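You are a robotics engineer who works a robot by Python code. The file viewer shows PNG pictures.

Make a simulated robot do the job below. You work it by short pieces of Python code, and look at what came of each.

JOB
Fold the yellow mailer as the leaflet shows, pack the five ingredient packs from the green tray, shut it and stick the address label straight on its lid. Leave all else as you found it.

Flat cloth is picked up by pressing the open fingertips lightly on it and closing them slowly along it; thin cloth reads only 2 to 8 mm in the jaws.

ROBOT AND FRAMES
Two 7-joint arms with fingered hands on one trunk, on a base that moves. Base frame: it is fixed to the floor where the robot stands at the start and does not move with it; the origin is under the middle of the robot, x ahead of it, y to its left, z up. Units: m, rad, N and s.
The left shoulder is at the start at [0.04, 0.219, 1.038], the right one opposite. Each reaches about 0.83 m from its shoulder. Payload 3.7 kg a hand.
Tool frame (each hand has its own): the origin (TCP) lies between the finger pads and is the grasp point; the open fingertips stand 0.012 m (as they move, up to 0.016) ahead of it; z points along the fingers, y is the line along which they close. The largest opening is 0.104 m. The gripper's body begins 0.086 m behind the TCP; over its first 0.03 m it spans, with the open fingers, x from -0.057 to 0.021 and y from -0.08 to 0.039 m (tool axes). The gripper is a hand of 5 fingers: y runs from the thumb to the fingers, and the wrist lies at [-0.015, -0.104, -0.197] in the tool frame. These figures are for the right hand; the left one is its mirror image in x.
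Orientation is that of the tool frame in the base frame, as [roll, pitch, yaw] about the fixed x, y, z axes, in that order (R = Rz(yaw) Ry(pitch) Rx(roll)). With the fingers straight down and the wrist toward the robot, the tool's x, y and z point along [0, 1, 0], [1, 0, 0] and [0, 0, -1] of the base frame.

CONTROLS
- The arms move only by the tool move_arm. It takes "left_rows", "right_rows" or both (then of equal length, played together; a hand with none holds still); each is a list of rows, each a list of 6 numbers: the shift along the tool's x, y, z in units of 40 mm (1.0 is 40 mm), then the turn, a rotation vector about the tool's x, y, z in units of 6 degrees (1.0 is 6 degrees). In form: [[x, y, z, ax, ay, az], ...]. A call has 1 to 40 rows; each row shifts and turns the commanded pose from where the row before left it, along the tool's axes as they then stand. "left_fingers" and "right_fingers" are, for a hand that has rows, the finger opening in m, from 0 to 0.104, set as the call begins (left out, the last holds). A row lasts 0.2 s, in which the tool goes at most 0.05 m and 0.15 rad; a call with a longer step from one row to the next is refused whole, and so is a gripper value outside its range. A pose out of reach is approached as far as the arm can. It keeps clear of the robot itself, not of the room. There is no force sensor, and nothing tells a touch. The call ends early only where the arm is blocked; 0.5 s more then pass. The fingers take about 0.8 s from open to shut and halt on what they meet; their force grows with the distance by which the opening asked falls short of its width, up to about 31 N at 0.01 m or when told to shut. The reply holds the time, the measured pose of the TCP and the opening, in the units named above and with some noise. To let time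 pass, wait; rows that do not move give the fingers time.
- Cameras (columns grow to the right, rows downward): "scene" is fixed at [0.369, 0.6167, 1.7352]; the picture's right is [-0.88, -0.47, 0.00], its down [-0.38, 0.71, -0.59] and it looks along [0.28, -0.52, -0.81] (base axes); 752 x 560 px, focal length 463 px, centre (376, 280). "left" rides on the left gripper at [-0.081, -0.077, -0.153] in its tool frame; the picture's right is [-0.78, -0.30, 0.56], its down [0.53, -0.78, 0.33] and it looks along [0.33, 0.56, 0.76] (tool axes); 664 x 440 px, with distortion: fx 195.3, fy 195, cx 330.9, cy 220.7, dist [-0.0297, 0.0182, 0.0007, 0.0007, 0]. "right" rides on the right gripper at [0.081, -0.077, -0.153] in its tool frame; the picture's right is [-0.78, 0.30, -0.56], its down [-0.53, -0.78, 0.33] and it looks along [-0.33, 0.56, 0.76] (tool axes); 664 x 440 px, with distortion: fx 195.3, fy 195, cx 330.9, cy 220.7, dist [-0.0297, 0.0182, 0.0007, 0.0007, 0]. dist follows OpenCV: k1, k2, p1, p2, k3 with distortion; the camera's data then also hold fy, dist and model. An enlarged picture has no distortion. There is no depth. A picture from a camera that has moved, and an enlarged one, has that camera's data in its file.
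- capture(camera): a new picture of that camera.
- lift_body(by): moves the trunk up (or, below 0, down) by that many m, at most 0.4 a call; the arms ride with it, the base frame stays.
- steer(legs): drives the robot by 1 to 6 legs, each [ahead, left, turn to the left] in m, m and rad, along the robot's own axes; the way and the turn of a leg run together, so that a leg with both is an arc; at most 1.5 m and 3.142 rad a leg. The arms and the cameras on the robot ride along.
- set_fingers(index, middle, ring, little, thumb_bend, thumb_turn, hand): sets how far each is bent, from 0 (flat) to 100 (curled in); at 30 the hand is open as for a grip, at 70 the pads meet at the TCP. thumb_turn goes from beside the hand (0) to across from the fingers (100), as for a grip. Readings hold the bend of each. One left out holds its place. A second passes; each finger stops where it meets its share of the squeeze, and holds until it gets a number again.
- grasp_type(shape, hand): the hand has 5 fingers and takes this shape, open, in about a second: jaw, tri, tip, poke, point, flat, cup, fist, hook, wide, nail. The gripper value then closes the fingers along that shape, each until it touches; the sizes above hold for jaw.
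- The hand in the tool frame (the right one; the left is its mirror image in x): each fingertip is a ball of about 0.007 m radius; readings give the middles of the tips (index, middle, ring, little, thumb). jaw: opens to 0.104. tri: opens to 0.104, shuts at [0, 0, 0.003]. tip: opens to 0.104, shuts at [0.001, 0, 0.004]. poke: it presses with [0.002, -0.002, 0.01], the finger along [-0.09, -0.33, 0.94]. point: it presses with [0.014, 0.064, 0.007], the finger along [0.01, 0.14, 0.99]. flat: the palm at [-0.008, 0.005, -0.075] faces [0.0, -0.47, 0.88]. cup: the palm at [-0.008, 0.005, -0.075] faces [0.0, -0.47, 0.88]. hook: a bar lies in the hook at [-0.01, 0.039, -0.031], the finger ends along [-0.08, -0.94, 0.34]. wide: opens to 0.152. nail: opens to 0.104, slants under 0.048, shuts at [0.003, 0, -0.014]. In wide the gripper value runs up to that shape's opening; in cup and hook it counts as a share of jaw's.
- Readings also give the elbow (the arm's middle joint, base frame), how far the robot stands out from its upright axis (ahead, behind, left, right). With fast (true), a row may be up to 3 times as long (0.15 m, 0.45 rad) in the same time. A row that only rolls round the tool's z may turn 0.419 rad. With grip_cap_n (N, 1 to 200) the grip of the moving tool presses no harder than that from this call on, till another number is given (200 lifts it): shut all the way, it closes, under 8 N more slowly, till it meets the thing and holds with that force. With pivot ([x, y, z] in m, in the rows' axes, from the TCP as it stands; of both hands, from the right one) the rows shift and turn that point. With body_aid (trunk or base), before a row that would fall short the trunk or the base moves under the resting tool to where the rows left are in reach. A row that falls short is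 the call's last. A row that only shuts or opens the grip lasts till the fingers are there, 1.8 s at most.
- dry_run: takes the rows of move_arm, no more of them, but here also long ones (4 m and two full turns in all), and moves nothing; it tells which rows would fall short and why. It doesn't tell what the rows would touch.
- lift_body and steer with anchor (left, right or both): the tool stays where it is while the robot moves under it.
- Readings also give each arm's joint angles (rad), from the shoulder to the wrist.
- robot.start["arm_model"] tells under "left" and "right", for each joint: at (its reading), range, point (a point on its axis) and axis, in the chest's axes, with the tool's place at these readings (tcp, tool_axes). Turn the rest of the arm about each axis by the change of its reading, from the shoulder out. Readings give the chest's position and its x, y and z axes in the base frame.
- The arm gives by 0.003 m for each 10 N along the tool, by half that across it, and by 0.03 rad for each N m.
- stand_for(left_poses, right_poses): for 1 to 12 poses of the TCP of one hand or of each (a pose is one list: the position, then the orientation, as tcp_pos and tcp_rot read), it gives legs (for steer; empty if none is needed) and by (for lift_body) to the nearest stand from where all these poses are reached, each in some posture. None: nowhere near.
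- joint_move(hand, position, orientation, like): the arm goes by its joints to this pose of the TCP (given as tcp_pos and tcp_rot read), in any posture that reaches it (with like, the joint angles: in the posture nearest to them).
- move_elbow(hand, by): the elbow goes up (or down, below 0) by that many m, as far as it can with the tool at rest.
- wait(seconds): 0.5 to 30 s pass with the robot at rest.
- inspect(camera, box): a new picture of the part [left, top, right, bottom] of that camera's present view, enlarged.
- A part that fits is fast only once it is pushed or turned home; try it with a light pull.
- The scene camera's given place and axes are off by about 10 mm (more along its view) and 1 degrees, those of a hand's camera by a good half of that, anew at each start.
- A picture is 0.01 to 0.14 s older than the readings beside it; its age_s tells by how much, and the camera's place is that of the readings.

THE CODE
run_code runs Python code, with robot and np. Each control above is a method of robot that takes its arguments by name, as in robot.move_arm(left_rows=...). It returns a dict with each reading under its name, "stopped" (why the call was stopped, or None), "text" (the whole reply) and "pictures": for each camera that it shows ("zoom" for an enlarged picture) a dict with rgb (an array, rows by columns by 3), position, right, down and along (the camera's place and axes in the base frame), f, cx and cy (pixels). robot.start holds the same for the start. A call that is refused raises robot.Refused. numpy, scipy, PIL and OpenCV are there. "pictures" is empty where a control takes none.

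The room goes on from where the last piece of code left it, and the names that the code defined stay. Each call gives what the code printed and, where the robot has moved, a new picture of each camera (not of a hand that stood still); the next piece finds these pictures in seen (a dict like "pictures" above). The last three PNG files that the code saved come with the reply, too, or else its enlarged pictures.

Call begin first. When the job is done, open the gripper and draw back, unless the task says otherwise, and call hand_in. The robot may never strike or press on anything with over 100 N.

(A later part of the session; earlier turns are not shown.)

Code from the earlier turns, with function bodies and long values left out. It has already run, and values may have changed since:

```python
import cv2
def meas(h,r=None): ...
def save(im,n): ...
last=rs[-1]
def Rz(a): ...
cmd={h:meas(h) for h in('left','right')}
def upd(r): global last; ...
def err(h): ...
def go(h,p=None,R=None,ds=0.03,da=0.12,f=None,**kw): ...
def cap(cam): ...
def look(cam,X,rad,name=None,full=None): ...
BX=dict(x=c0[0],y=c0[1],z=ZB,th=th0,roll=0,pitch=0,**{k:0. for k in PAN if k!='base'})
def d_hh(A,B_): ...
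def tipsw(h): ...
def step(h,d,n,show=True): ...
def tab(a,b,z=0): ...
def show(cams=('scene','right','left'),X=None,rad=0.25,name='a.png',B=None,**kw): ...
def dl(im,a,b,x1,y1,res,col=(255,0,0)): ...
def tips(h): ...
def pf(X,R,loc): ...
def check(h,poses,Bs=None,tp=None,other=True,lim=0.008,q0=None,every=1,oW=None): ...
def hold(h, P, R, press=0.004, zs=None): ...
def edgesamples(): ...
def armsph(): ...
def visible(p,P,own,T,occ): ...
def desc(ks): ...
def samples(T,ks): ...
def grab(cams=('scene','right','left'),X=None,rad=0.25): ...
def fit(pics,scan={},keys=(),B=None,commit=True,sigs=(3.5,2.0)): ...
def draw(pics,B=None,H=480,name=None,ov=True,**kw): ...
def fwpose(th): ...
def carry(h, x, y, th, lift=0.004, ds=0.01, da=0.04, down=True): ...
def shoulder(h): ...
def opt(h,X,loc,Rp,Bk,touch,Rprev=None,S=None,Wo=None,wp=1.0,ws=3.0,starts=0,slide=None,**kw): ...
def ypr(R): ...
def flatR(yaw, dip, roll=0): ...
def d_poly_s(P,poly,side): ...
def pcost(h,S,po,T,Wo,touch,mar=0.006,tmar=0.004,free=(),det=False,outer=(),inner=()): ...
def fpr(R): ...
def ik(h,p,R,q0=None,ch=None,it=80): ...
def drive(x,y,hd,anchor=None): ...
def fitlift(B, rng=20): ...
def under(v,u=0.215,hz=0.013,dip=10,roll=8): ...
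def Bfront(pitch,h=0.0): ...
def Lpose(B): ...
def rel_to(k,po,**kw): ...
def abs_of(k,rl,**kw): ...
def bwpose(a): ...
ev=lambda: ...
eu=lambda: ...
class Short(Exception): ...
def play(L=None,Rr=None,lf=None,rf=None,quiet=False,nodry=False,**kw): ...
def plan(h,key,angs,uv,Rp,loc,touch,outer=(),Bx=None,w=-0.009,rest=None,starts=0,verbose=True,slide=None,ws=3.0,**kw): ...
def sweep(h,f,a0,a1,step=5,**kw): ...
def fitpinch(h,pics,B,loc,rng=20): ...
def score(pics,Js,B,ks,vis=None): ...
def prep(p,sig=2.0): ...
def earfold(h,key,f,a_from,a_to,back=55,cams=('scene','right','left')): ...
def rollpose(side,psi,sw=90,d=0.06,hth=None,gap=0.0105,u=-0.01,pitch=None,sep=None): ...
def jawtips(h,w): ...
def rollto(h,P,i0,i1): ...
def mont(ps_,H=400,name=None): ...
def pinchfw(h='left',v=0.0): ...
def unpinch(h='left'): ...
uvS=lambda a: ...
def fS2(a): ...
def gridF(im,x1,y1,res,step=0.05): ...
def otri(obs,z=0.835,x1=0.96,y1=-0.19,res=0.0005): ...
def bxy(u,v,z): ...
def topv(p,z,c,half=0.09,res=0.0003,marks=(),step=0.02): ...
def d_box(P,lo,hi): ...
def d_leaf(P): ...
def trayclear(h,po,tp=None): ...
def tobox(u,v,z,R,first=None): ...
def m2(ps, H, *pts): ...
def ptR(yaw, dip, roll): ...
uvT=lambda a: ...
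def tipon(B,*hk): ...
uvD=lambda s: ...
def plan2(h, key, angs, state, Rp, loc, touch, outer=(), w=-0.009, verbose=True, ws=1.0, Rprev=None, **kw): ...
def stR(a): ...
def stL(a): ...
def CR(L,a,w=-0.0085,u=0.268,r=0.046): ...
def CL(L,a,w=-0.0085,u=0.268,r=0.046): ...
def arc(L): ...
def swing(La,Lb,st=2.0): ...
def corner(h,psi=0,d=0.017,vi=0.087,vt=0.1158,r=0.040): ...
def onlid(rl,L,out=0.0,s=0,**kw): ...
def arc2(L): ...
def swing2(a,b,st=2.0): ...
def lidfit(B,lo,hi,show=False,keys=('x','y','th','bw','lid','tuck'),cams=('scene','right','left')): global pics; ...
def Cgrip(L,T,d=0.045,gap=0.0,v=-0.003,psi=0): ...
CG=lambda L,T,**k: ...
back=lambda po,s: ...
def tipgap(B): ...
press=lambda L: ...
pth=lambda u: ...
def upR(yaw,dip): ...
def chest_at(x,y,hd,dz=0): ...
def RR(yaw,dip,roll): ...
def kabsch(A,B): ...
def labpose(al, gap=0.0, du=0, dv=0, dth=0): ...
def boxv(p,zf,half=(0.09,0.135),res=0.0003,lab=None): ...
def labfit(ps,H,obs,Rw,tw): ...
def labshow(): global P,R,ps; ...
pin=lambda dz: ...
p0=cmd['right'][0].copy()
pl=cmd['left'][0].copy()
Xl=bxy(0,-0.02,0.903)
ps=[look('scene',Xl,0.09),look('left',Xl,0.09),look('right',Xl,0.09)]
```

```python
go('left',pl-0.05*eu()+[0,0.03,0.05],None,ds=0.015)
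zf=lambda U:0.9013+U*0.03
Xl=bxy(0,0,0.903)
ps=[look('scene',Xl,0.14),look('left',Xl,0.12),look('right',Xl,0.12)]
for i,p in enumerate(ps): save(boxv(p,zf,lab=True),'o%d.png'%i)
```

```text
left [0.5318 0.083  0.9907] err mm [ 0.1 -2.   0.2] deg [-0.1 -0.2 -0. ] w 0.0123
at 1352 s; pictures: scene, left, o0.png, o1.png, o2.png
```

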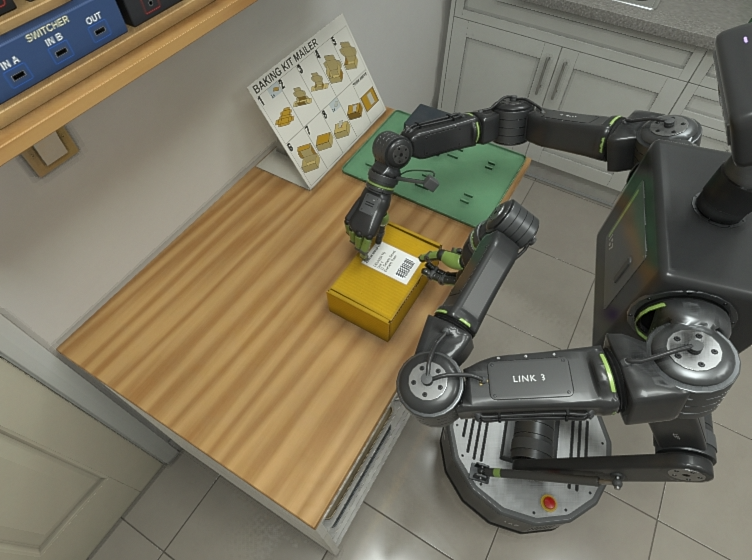

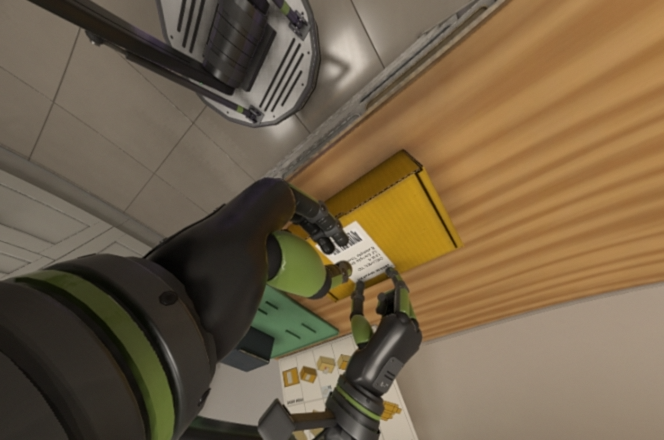

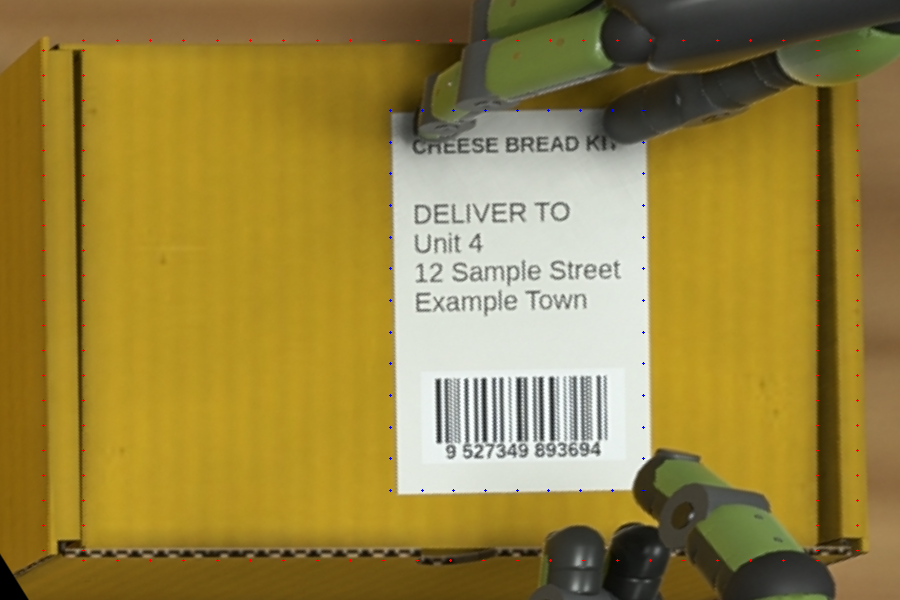

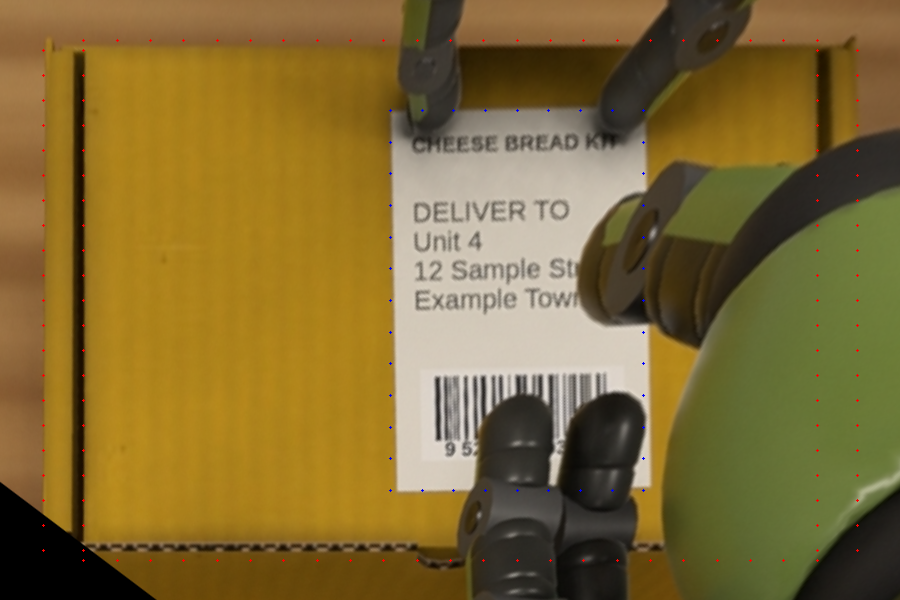

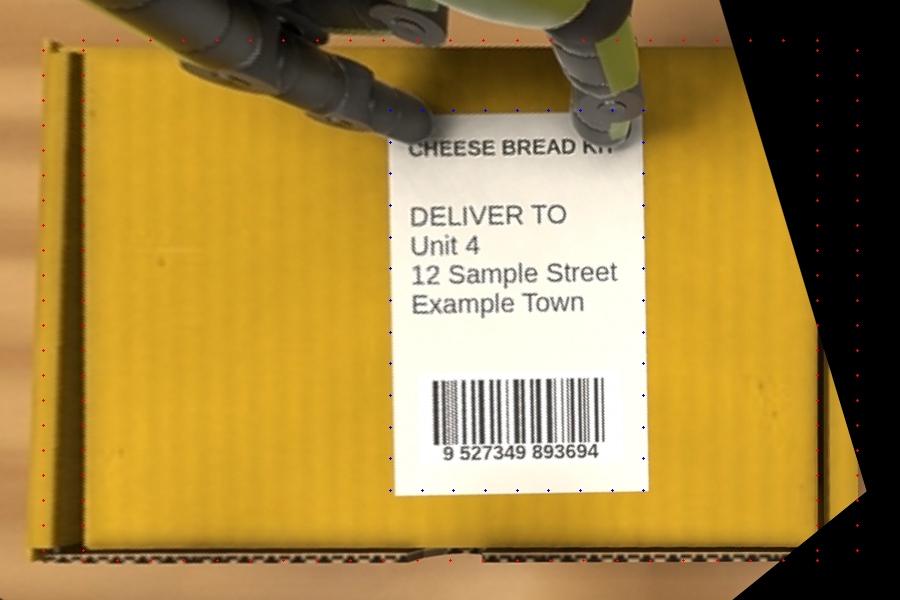

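```python
from scipy.spatial.transform import Rotation as _Rot
tb=lambda h:((tipsw(h)-bxy(0,0,0))@Rz(BX['th'])).round(4)
pc=cmd['right'][0].copy()
go('right',pc+[0,0,-0.003],None,ds=0.0015)
print(tb('right')[[0,4]],err('right'))
upd(robot.wait(seconds=2))
go('right',pc+[0,0,0.010],None,ds=0.003)
print(tb('right')[[0,4]],err('right'))
Rp2=_Rot.from_rotvec(eu()*np.radians(2.2)).as_matrix()@cmd['right'][1]
go('right',pc+[0,0,0.010]-0.052*eu(),Rp2,ds=0.015)
print(tb('right')[[0,4]],err('right'))
p=look('scene',Xl,0.14);save(boxv(p,zf,lab=True),'o0.png')
```

```text
right [0.6739 0.0509 0.9159] err mm [-1.1  0.6  5.8] deg [ 0.1 -0.1  0.1] w 0.0403
[[ 0.0497  0.0086  0.9118]
 [ 0.0506 -0.0484  0.913 ]] (array([-0.0011,  0.0006,  0.0058]), array([ 0.1462, -0.063 ,  0.1462]))
right [0.674  0.0515 0.9237] err mm [-1.   1.2  0.6] deg [-0.1 -0.1  0.1] w 0.0401
[[ 0.0498  0.0092  0.9195]
 [ 0.0505 -0.0462  0.9212]] (array([-0.001 ,  0.0012,  0.0006]), array([-0.0956, -0.111 ,  0.146 ]))
right [0.6233 0.0526 0.9235] err mm [0.2 0.2 0.4] deg [-0.1 -0.4  0. ] w 0.0401
[[-0.0009  0.0084  0.9203]
 [-0.0002 -0.0471  0.92  ]] (array([0.0002, 0.0002, 0.0004]), array([-0.062 , -0.3989,  0.0313]))
at 1358 s; pictures: scene, right, o0.png
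```

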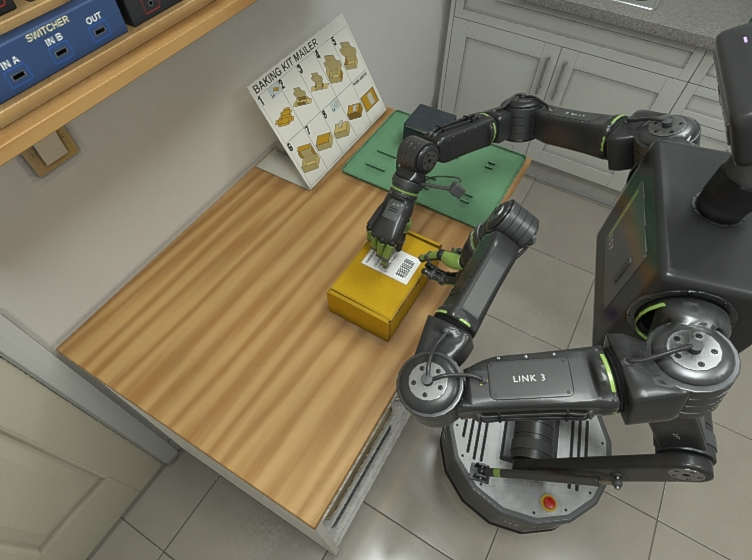

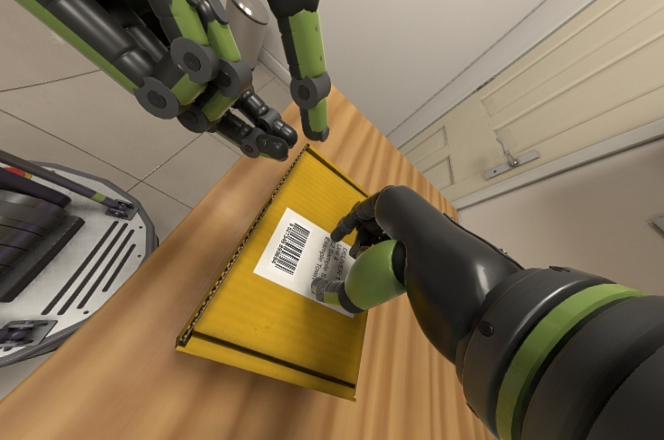

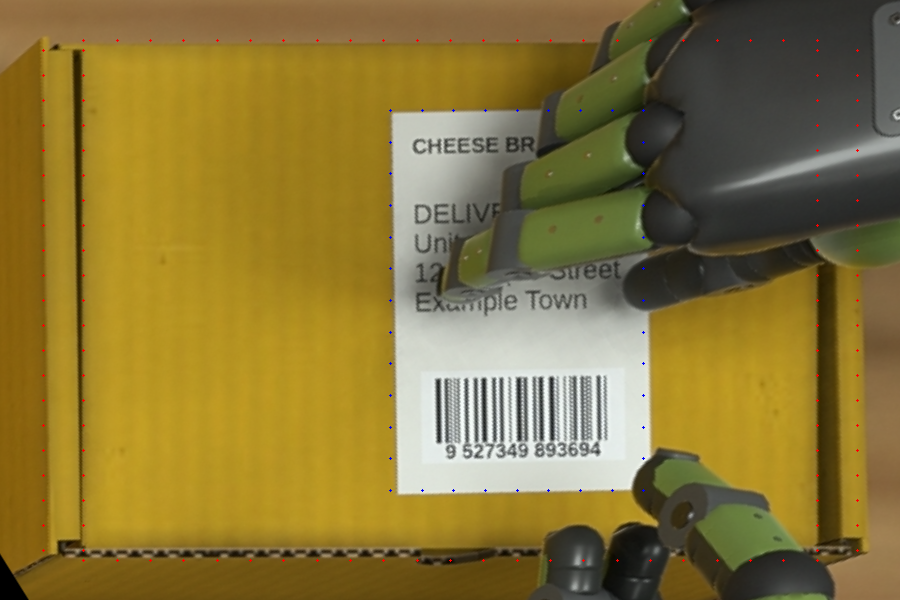

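```python
go('left',cmd['left'][0]+np.array([-0.01,0.10,0.02]),None)
def pressat(u,dv=0,pen=0.0045,hold=1.0):
    base=pc+(u-0.051)*eu()+dv*ev()-0.001*ev()
    zc=0.9150+(u-0.051)*0.03
    a=base.copy();a[2]=0.9245;go('right',a,None,ds=0.015,quiet=True)
    b=base.copy();b[2]=zc+0.001;go('right',b,None,ds=0.004,quiet=True)
    b[2]=zc-pen;go('right',b,None,ds=0.002,quiet=True)
    upd(robot.wait(seconds=hold))
    print(u,tb('right')[[0,4]].tolist(),err('right')[0])
    go('right',a,None,ds=0.004,quiet=True)
for u in (0.0,0.025,-0.025,-0.047): pressat(u)
p=look('scene',Xl,0.14);save(boxv(p,zf,lab=True),'o0.png')
```

```text
left [0.5204 0.1854 1.0084] err mm [-1.3  0.4 -2.1] deg [-0.2 -0.2  0. ] w 0.0123
0.0 [[-0.0005, 0.007, 0.9124], [-0.0002, -0.0498, 0.9113]] [-0.0004 -0.0001  0.0066]
0.025 [[0.0242, 0.009, 0.9126], [0.0245, -0.0469, 0.9116]] [-0.0006  0.0019  0.0061]
-0.025 [[-0.0263, 0.0069, 0.911], [-0.0265, -0.0491, 0.9106]] [-0.0012 -0.0002  0.006 ]
-0.047 [[-0.0459, 0.0086, 0.9105], [-0.046, -0.0475, 0.9099]] [0.0012 0.0014 0.006 ]
at 1379 s; pictures: scene, right, left, o0.png
```

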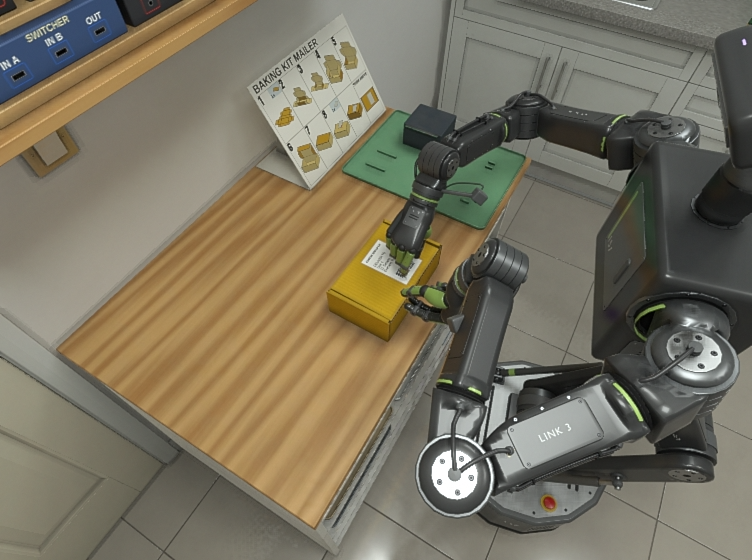

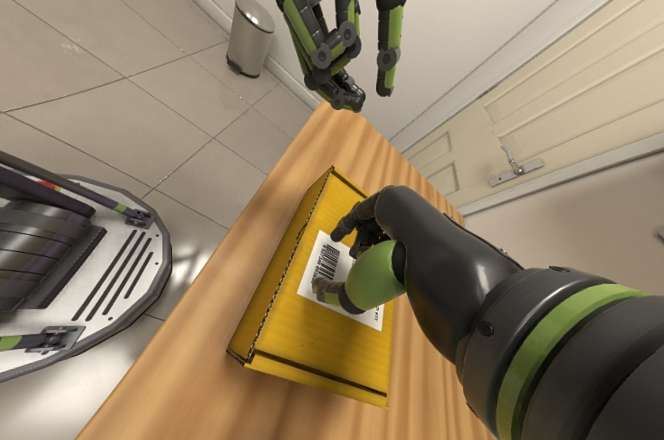

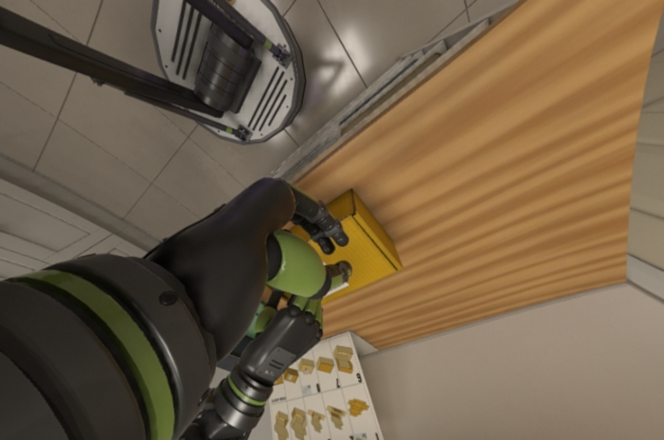

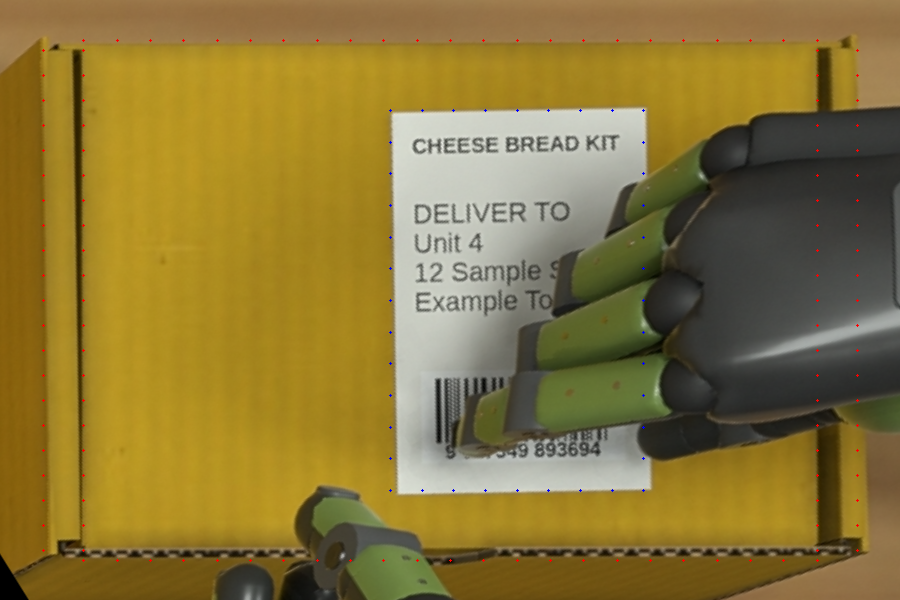

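```python
go('right',cmd['right'][0]+[0,0,0.006],None,f=0.004)
print(tb('right')[[0,4]])
```

```text
right [0.5776 0.0514 0.9316] err mm [ 0.5 -1.8  1.1] deg [ 0.1 -0.2  0.1] w 0.0286
[[-0.0459 -0.0028  0.928 ]
 [-0.0456 -0.0444  0.9278]]
at 1380 s; pictures: scene, right
```

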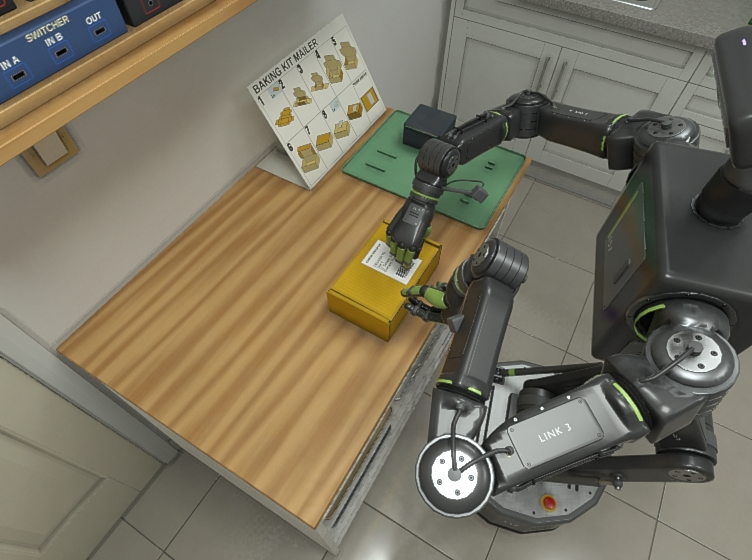

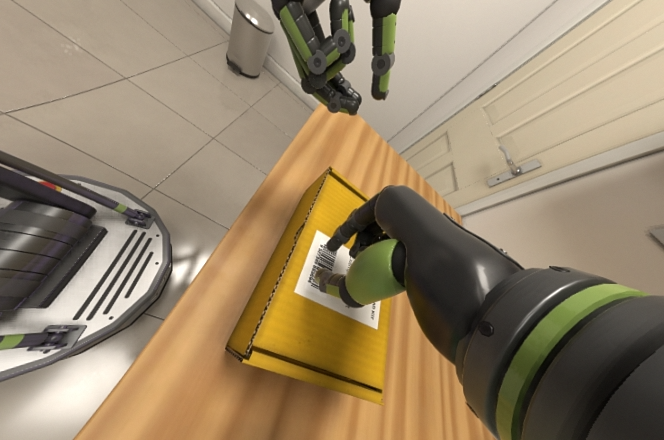

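```python
upd(robot.wait(seconds=2.5))
print(tb('right')[[0,4]],meas('right')[0])
t=tb('right')[[0,4]]
if abs(t[0,1]-t[1,1])<0.025 and abs(t[:,2].min()-(meas('right')[0][2]-0.0036))<0.0015:
    for u in (-0.046,-0.022,0.0,0.022,0.046): pressat(u,hold=1.5 if u==0 else 0.7)
p=look('scene',Xl,0.14);save(boxv(p,zf,lab=True),'o0.png')
```

```text
[[-0.0466 -0.013   0.9271]
 [-0.0462 -0.0318  0.9278]] [0.5776 0.0514 0.9314]
-0.046 [[-0.0473, -0.0117, 0.9091], [-0.0463, -0.0295, 0.9096]] [-0.0006  0.0002  0.0052]
-0.022 [[-0.0226, -0.013, 0.9087], [-0.0216, -0.0318, 0.9103]] [ 0.0002 -0.0011  0.0042]
0.0 [[-0.0018, -0.0128, 0.9103], [-0.0004, -0.0313, 0.9114]] [-0.001  -0.0009  0.0051]
0.022 [[0.0215, -0.0133, 0.9118], [0.0229, -0.0318, 0.9128]] [ 0.0002 -0.0015  0.0059]
0.046 [[0.0449, -0.0126, 0.9132], [0.0464, -0.031, 0.9142]] [-0.0003 -0.0007  0.0065]
at 1407 s; pictures: scene, right, o0.png
```

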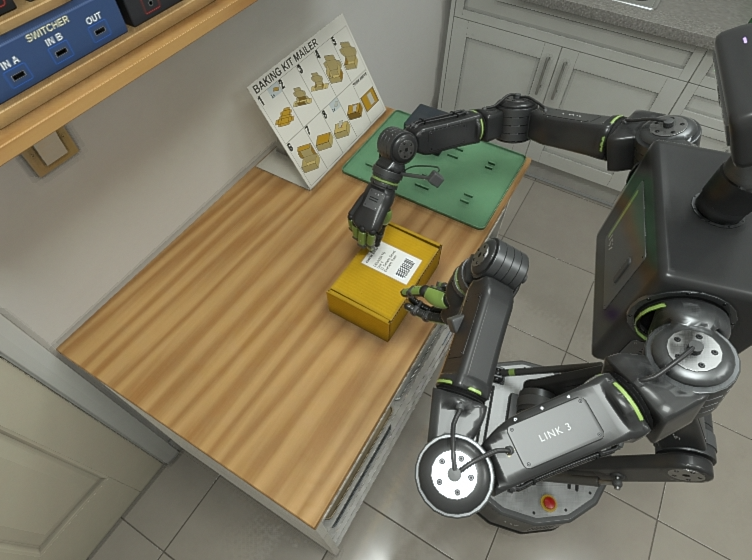

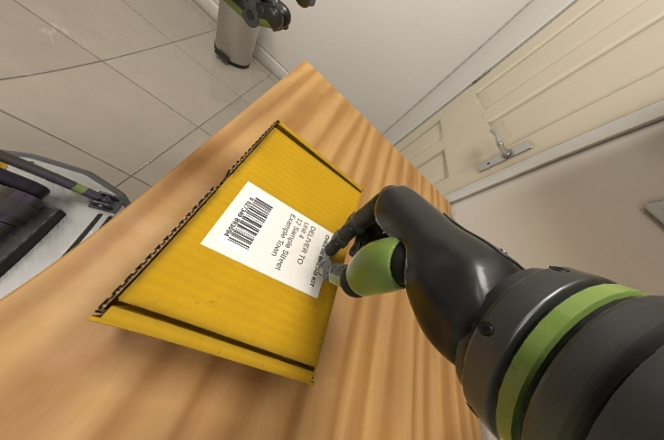

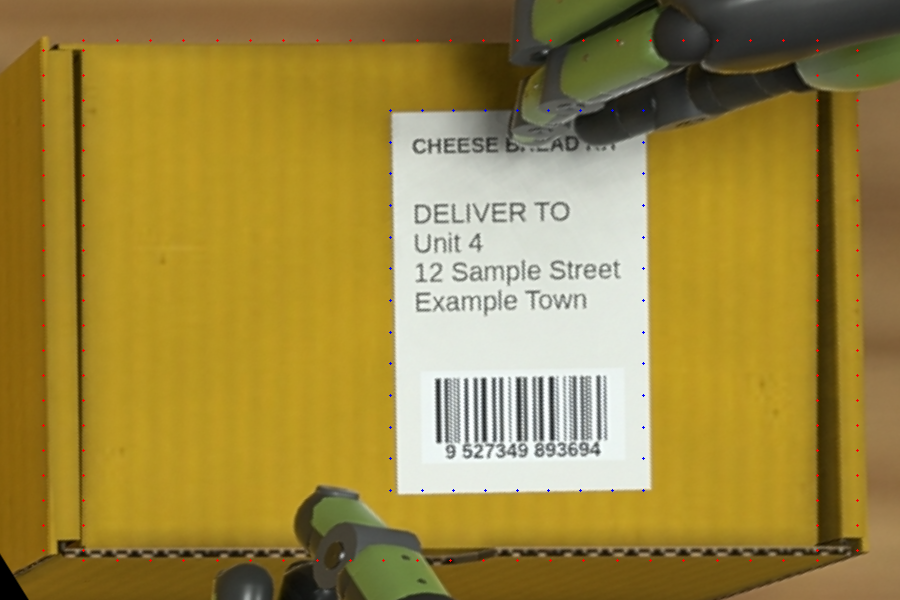

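```python
u=-0.03
base=pc+(u-0.051)*eu()-0.001*ev();zc=0.9150+(u-0.051)*0.03
a=base.copy();a[2]=0.9245;go('right',a,None,ds=0.015,quiet=True)
b=base.copy();b[2]=zc+0.001;go('right',b,None,ds=0.004,quiet=True)
b[2]=zc-0.002;go('right',b,None,ds=0.002)
print(tb('right')[[0,4]])
go('right',b+0.006*ev(),None,ds=0.001)
print(tb('right')[[0,4]])
go('right',a+0.005*ev(),None,ds=0.004)
go('right',a+np.array([0.0,-0.13,0.08]),None)
p=look('scene',Xl,0.14);save(boxv(p,zf,lab=True),'o0.png')
```

```text
right [0.5925 0.0517 0.9127] err mm [-1.5 -0.9  2.1] deg [ 0.2 -0.3  0.1] w 0.0059
[[-0.0323 -0.0127  0.909 ]
 [-0.0309 -0.0312  0.91  ]]
right [0.5938 0.0567 0.914 ] err mm [-0.5 -1.8  3.4] deg [ 0.1 -0.2  0.1] w 0.0053
[[-0.0312 -0.0077  0.9102]
 [-0.0299 -0.0274  0.9109]]
right [0.5932 0.0576 0.926 ] err mm [-1.   0.1  1.5] deg [ 0.1 -0.2  0.1] w 0.0059
right [ 0.5911 -0.0775  1.0069] err mm [-2.9 -0.1  2.4] deg [ 0.2 -0.2  0. ] w 0.0059
at 1415 s; pictures: scene, right, o0.png
```

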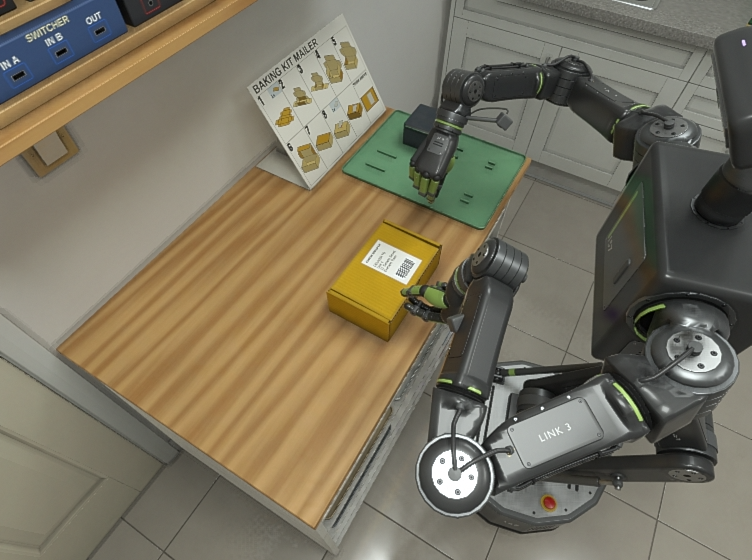

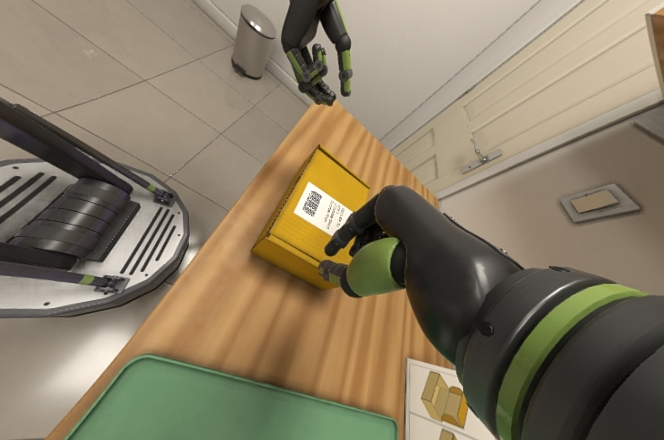

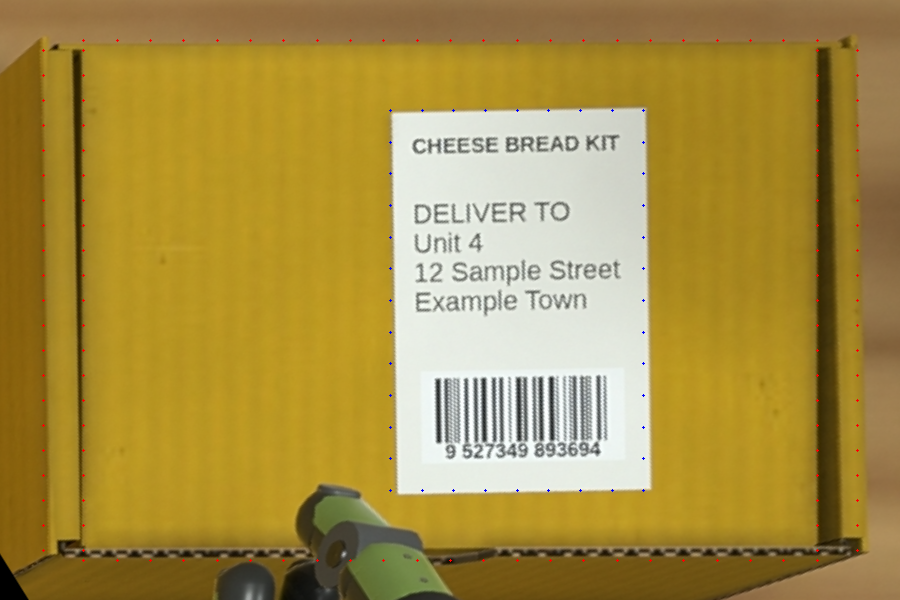

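```python
go('right',a+np.array([0,0,0.03]),None,quiet=True)
go('right',a,None,ds=0.015,quiet=True)
b=base.copy();b[2]=zc+0.001;go('right',b,None,ds=0.004,quiet=True)
b[2]=zc-0.0045;go('right',b,None,ds=0.002)
print(tb('right')[[0,4]])
go('right',b+0.007*ev(),None,ds=0.0007)
upd(robot.wait(seconds=1))
print(tb('right')[[0,4]])
go('right',a+0.005*ev(),None,ds=0.004)
go('right',a+np.array([0.0,-0.13,0.08]),None)
p=look('scene',Xl,0.14);save(boxv(p,zf,lab=True),'o0.png')
```

```text
right [0.5933 0.0516 0.9135] err mm [-0.7 -1.   5.4] deg [ 0.3 -0.2  0.1] w 0.0063
[[-0.0315 -0.0128  0.9098]
 [-0.03   -0.0311  0.9096]]
right [0.5937 0.0561 0.9128] err mm [-0.6 -3.4  4.7] deg [ 0.1 -0.2  0.2] w 0.0074
[[-0.0308 -0.0079  0.9096]
 [-0.0298 -0.0258  0.91  ]]
right [0.5936 0.0567 0.926 ] err mm [-0.6 -0.8  1.5] deg [ 0.2 -0.2  0.1] w 0.0065
right [ 0.5921 -0.0803  1.0082] err mm [-1.9 -2.9  3.7] deg [ 0.2 -0.3  0.1] w 0.0065
at 1426 s; pictures: scene, o0.png
```

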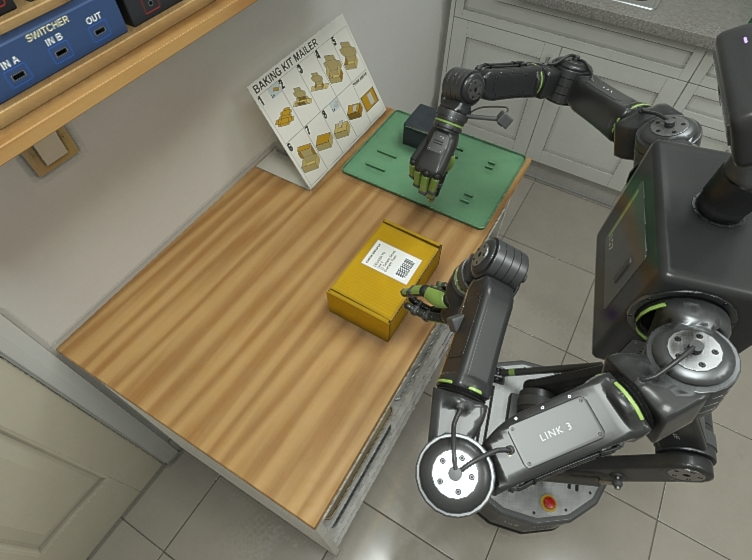

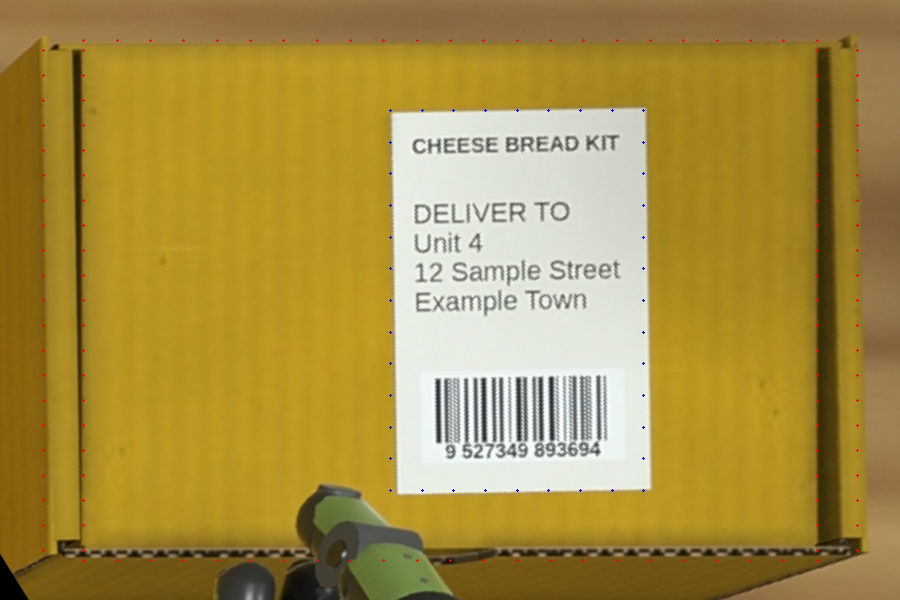

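```python
go('left',cmd['left'][0]+np.array([-0.02,0.08,0.06]),None,f=0.09,grip_cap_n=200)
go('right',cmd['right'][0]+np.array([-0.04,-0.05,0.06]),None,f=0.09,grip_cap_n=200)
upd(robot.wait(seconds=20))
print(meas('left')[0],meas('right')[0],last['left_opening'] if 'left_opening' in last else [ (k,last[k]) for k in last if 'open' in k or 'grip' in k])
p=cap('scene')
save(np.hstack([robot.start['pictures']['scene']['rgb'],p['rgb']]),'cmp.png')
ps=[look('scene',bxy(0,0,0.87),0.15),look('left',bxy(0,0,0.87),0.15),look('right',bxy(0,0,0.87),0.15)];mont(ps,420)
```

```text
left [0.4987 0.2653 1.0714] err mm [-3.   0.3  0.9] deg [-0.2 -0.3 -0.2] w 0.0908
right [ 0.5525 -0.128   1.0672] err mm [-1.5 -0.6  2.7] deg [ 0.1 -0.4  0. ] w 0.0888
[0.4989 0.2654 1.0712] [ 0.5528 -0.1284  1.0669] [('left_grip_width', 0.0908), ('right_grip_width', 0.0887)]
at 1448 s; pictures: scene, right, left, cmp.png, v139.png
```

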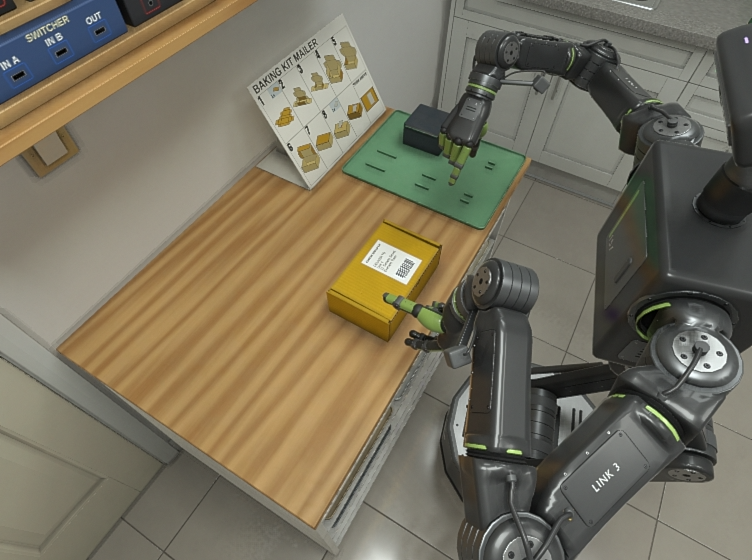

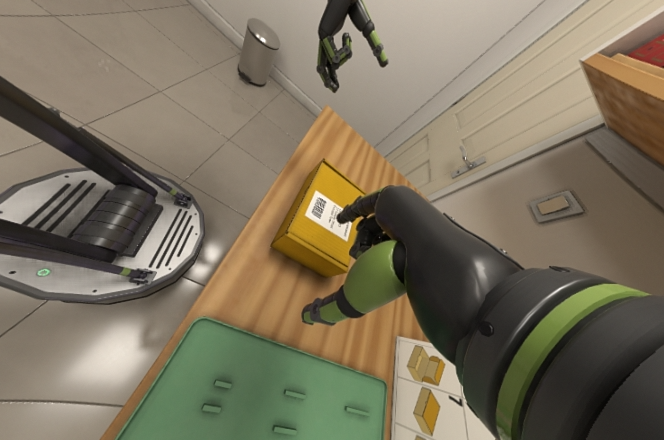

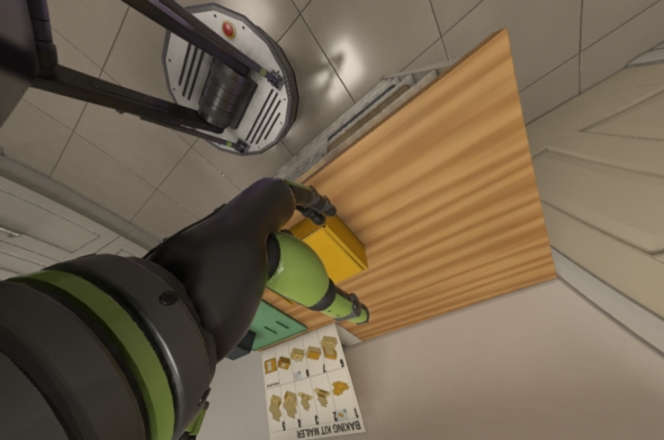

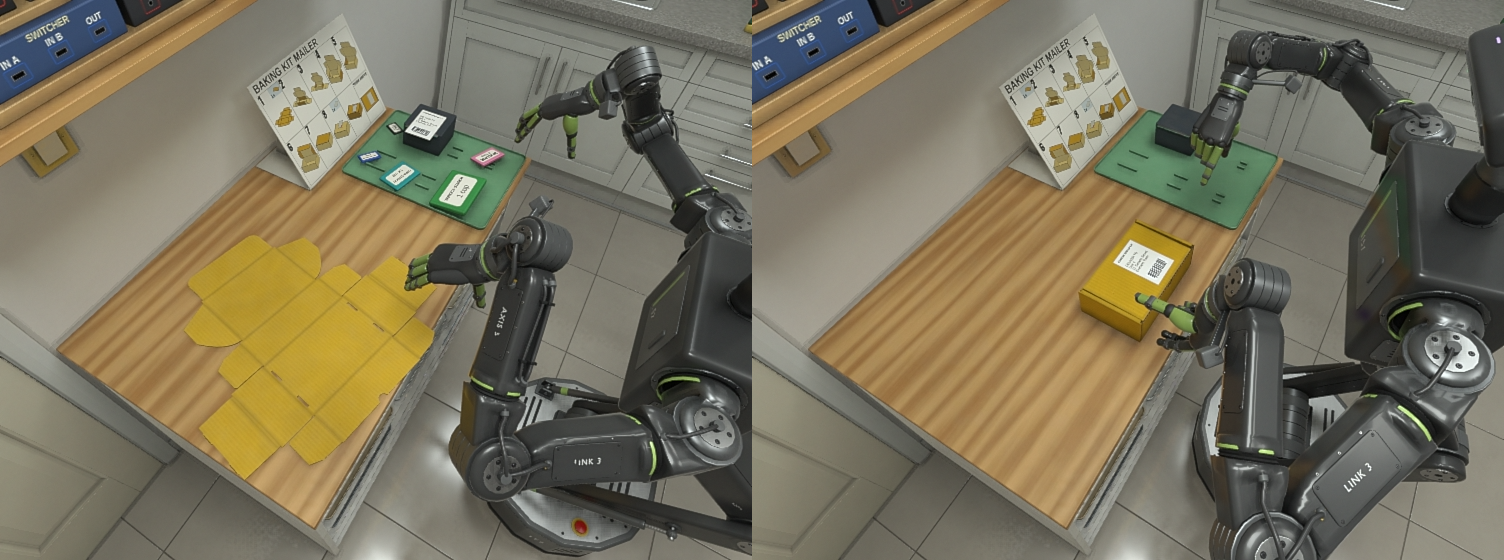

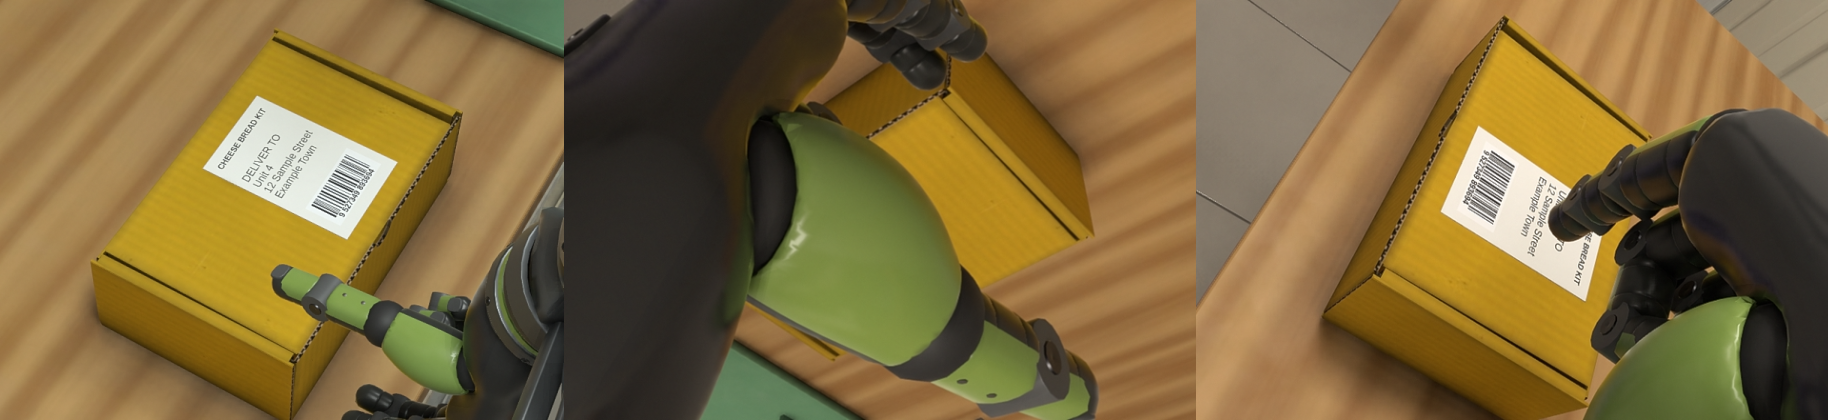

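```python
r=robot.steer(legs=[[-0.12,0,0]]);upd(r);print(r['stopped'])
upd(robot.wait(seconds=10))
p0=robot.start['pictures']['scene']
def onz(p,uv,z):
    d=np.array(p['along'])+(uv[0]-p['cx'])/p['f']*np.array(p['right'])+(uv[1]-p['cy'])/p['f']*np.array(p['down']);o=np.array(p['position']);return o+d*(z-o[2])/d[2]
print('start base centre',np.mean([onz(p0,q,0.823) for q in [(275,373),(305,398),(352,307),(385,330)]],0),'now',BX['x'],BX['y'])
p=look('scene',Xl,0.14);im=boxv(p,zf,lab=True);save(im,'o0.png')
m=((im.min(2)>150)).astype(np.uint8);cs,_=cv2.findContours(m,cv2.RETR_EXTERNAL,cv2.CHAIN_APPROX_NONE);c=max(cs,key=cv2.contourArea);print(cv2.minAreaRect(c))
pn=cap('scene')
A=p0['rgb'][0:260,230:560];B=pn['rgb'][0:260,230:560]
save(cv2.resize(np.hstack([A,B]),None,fx=2.5,fy=2.5,interpolation=cv2.INTER_CUBIC),'cmp.png')
```

```text
None
start base centre [0.6809 0.2466 0.823 ] now 0.6245541075089057 0.07204282862770246
((520.8662719726562, 300.6476135253906), (382.5420227050781, 254.13327026367188), 89.16565704345703)
at 1460 s; pictures: scene, right, left, o0.png, cmp.png
```

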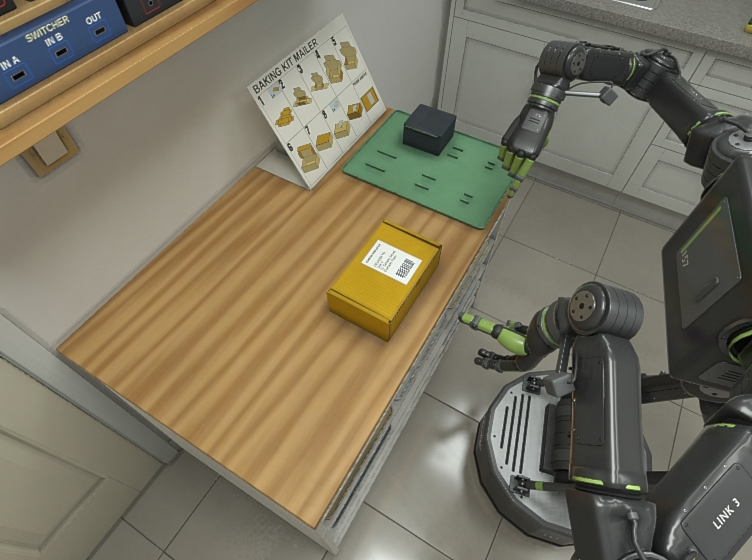

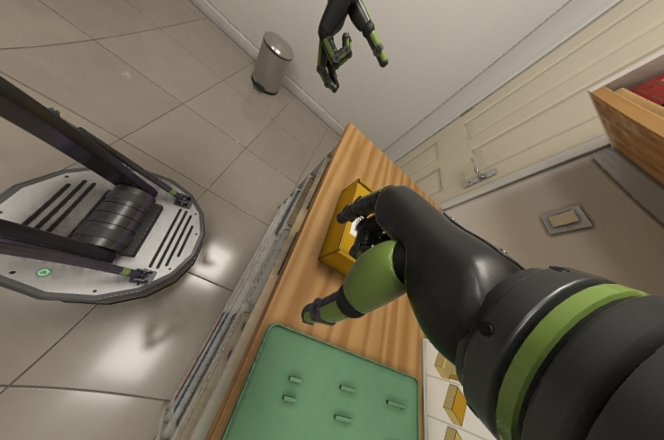

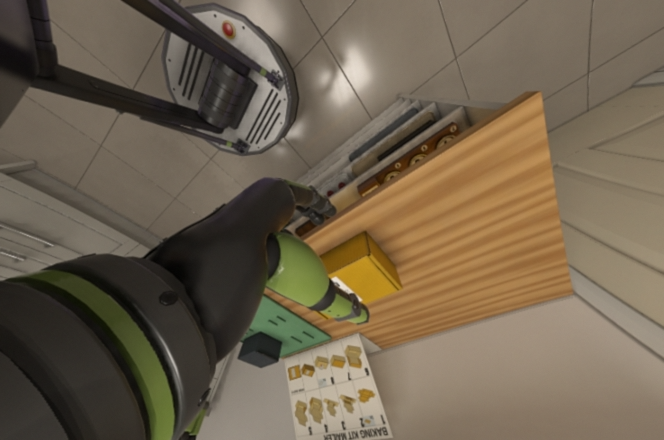

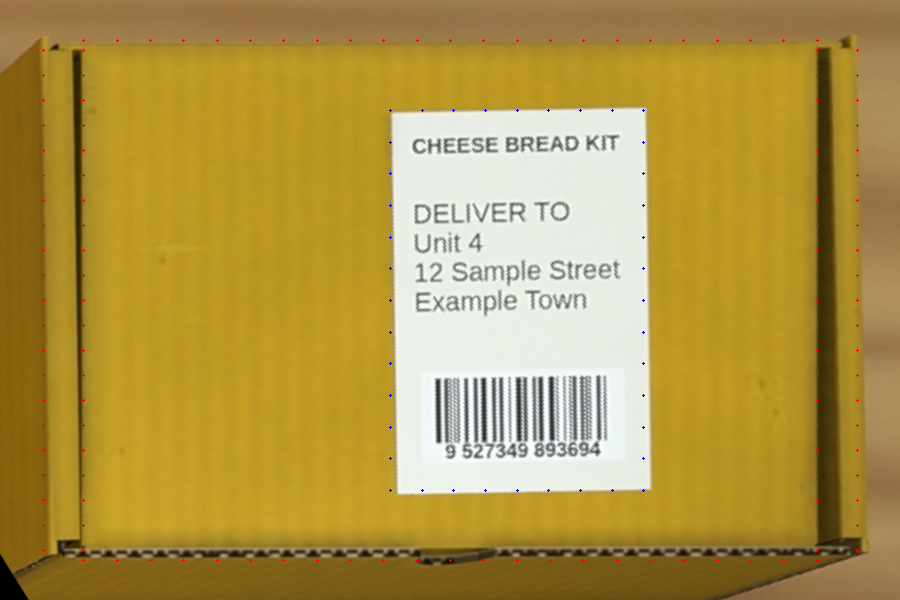

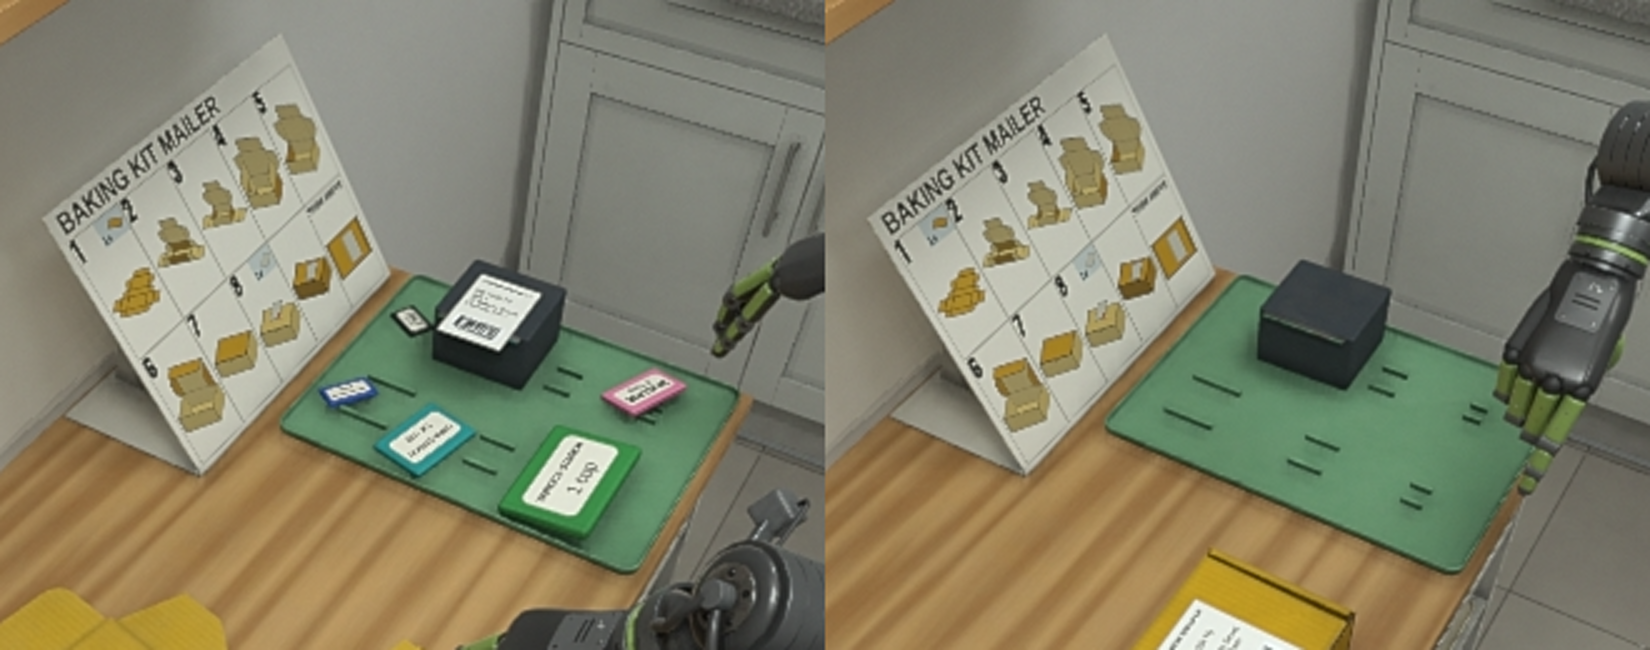

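Request:
hand_in()

```text
Handed in.
```

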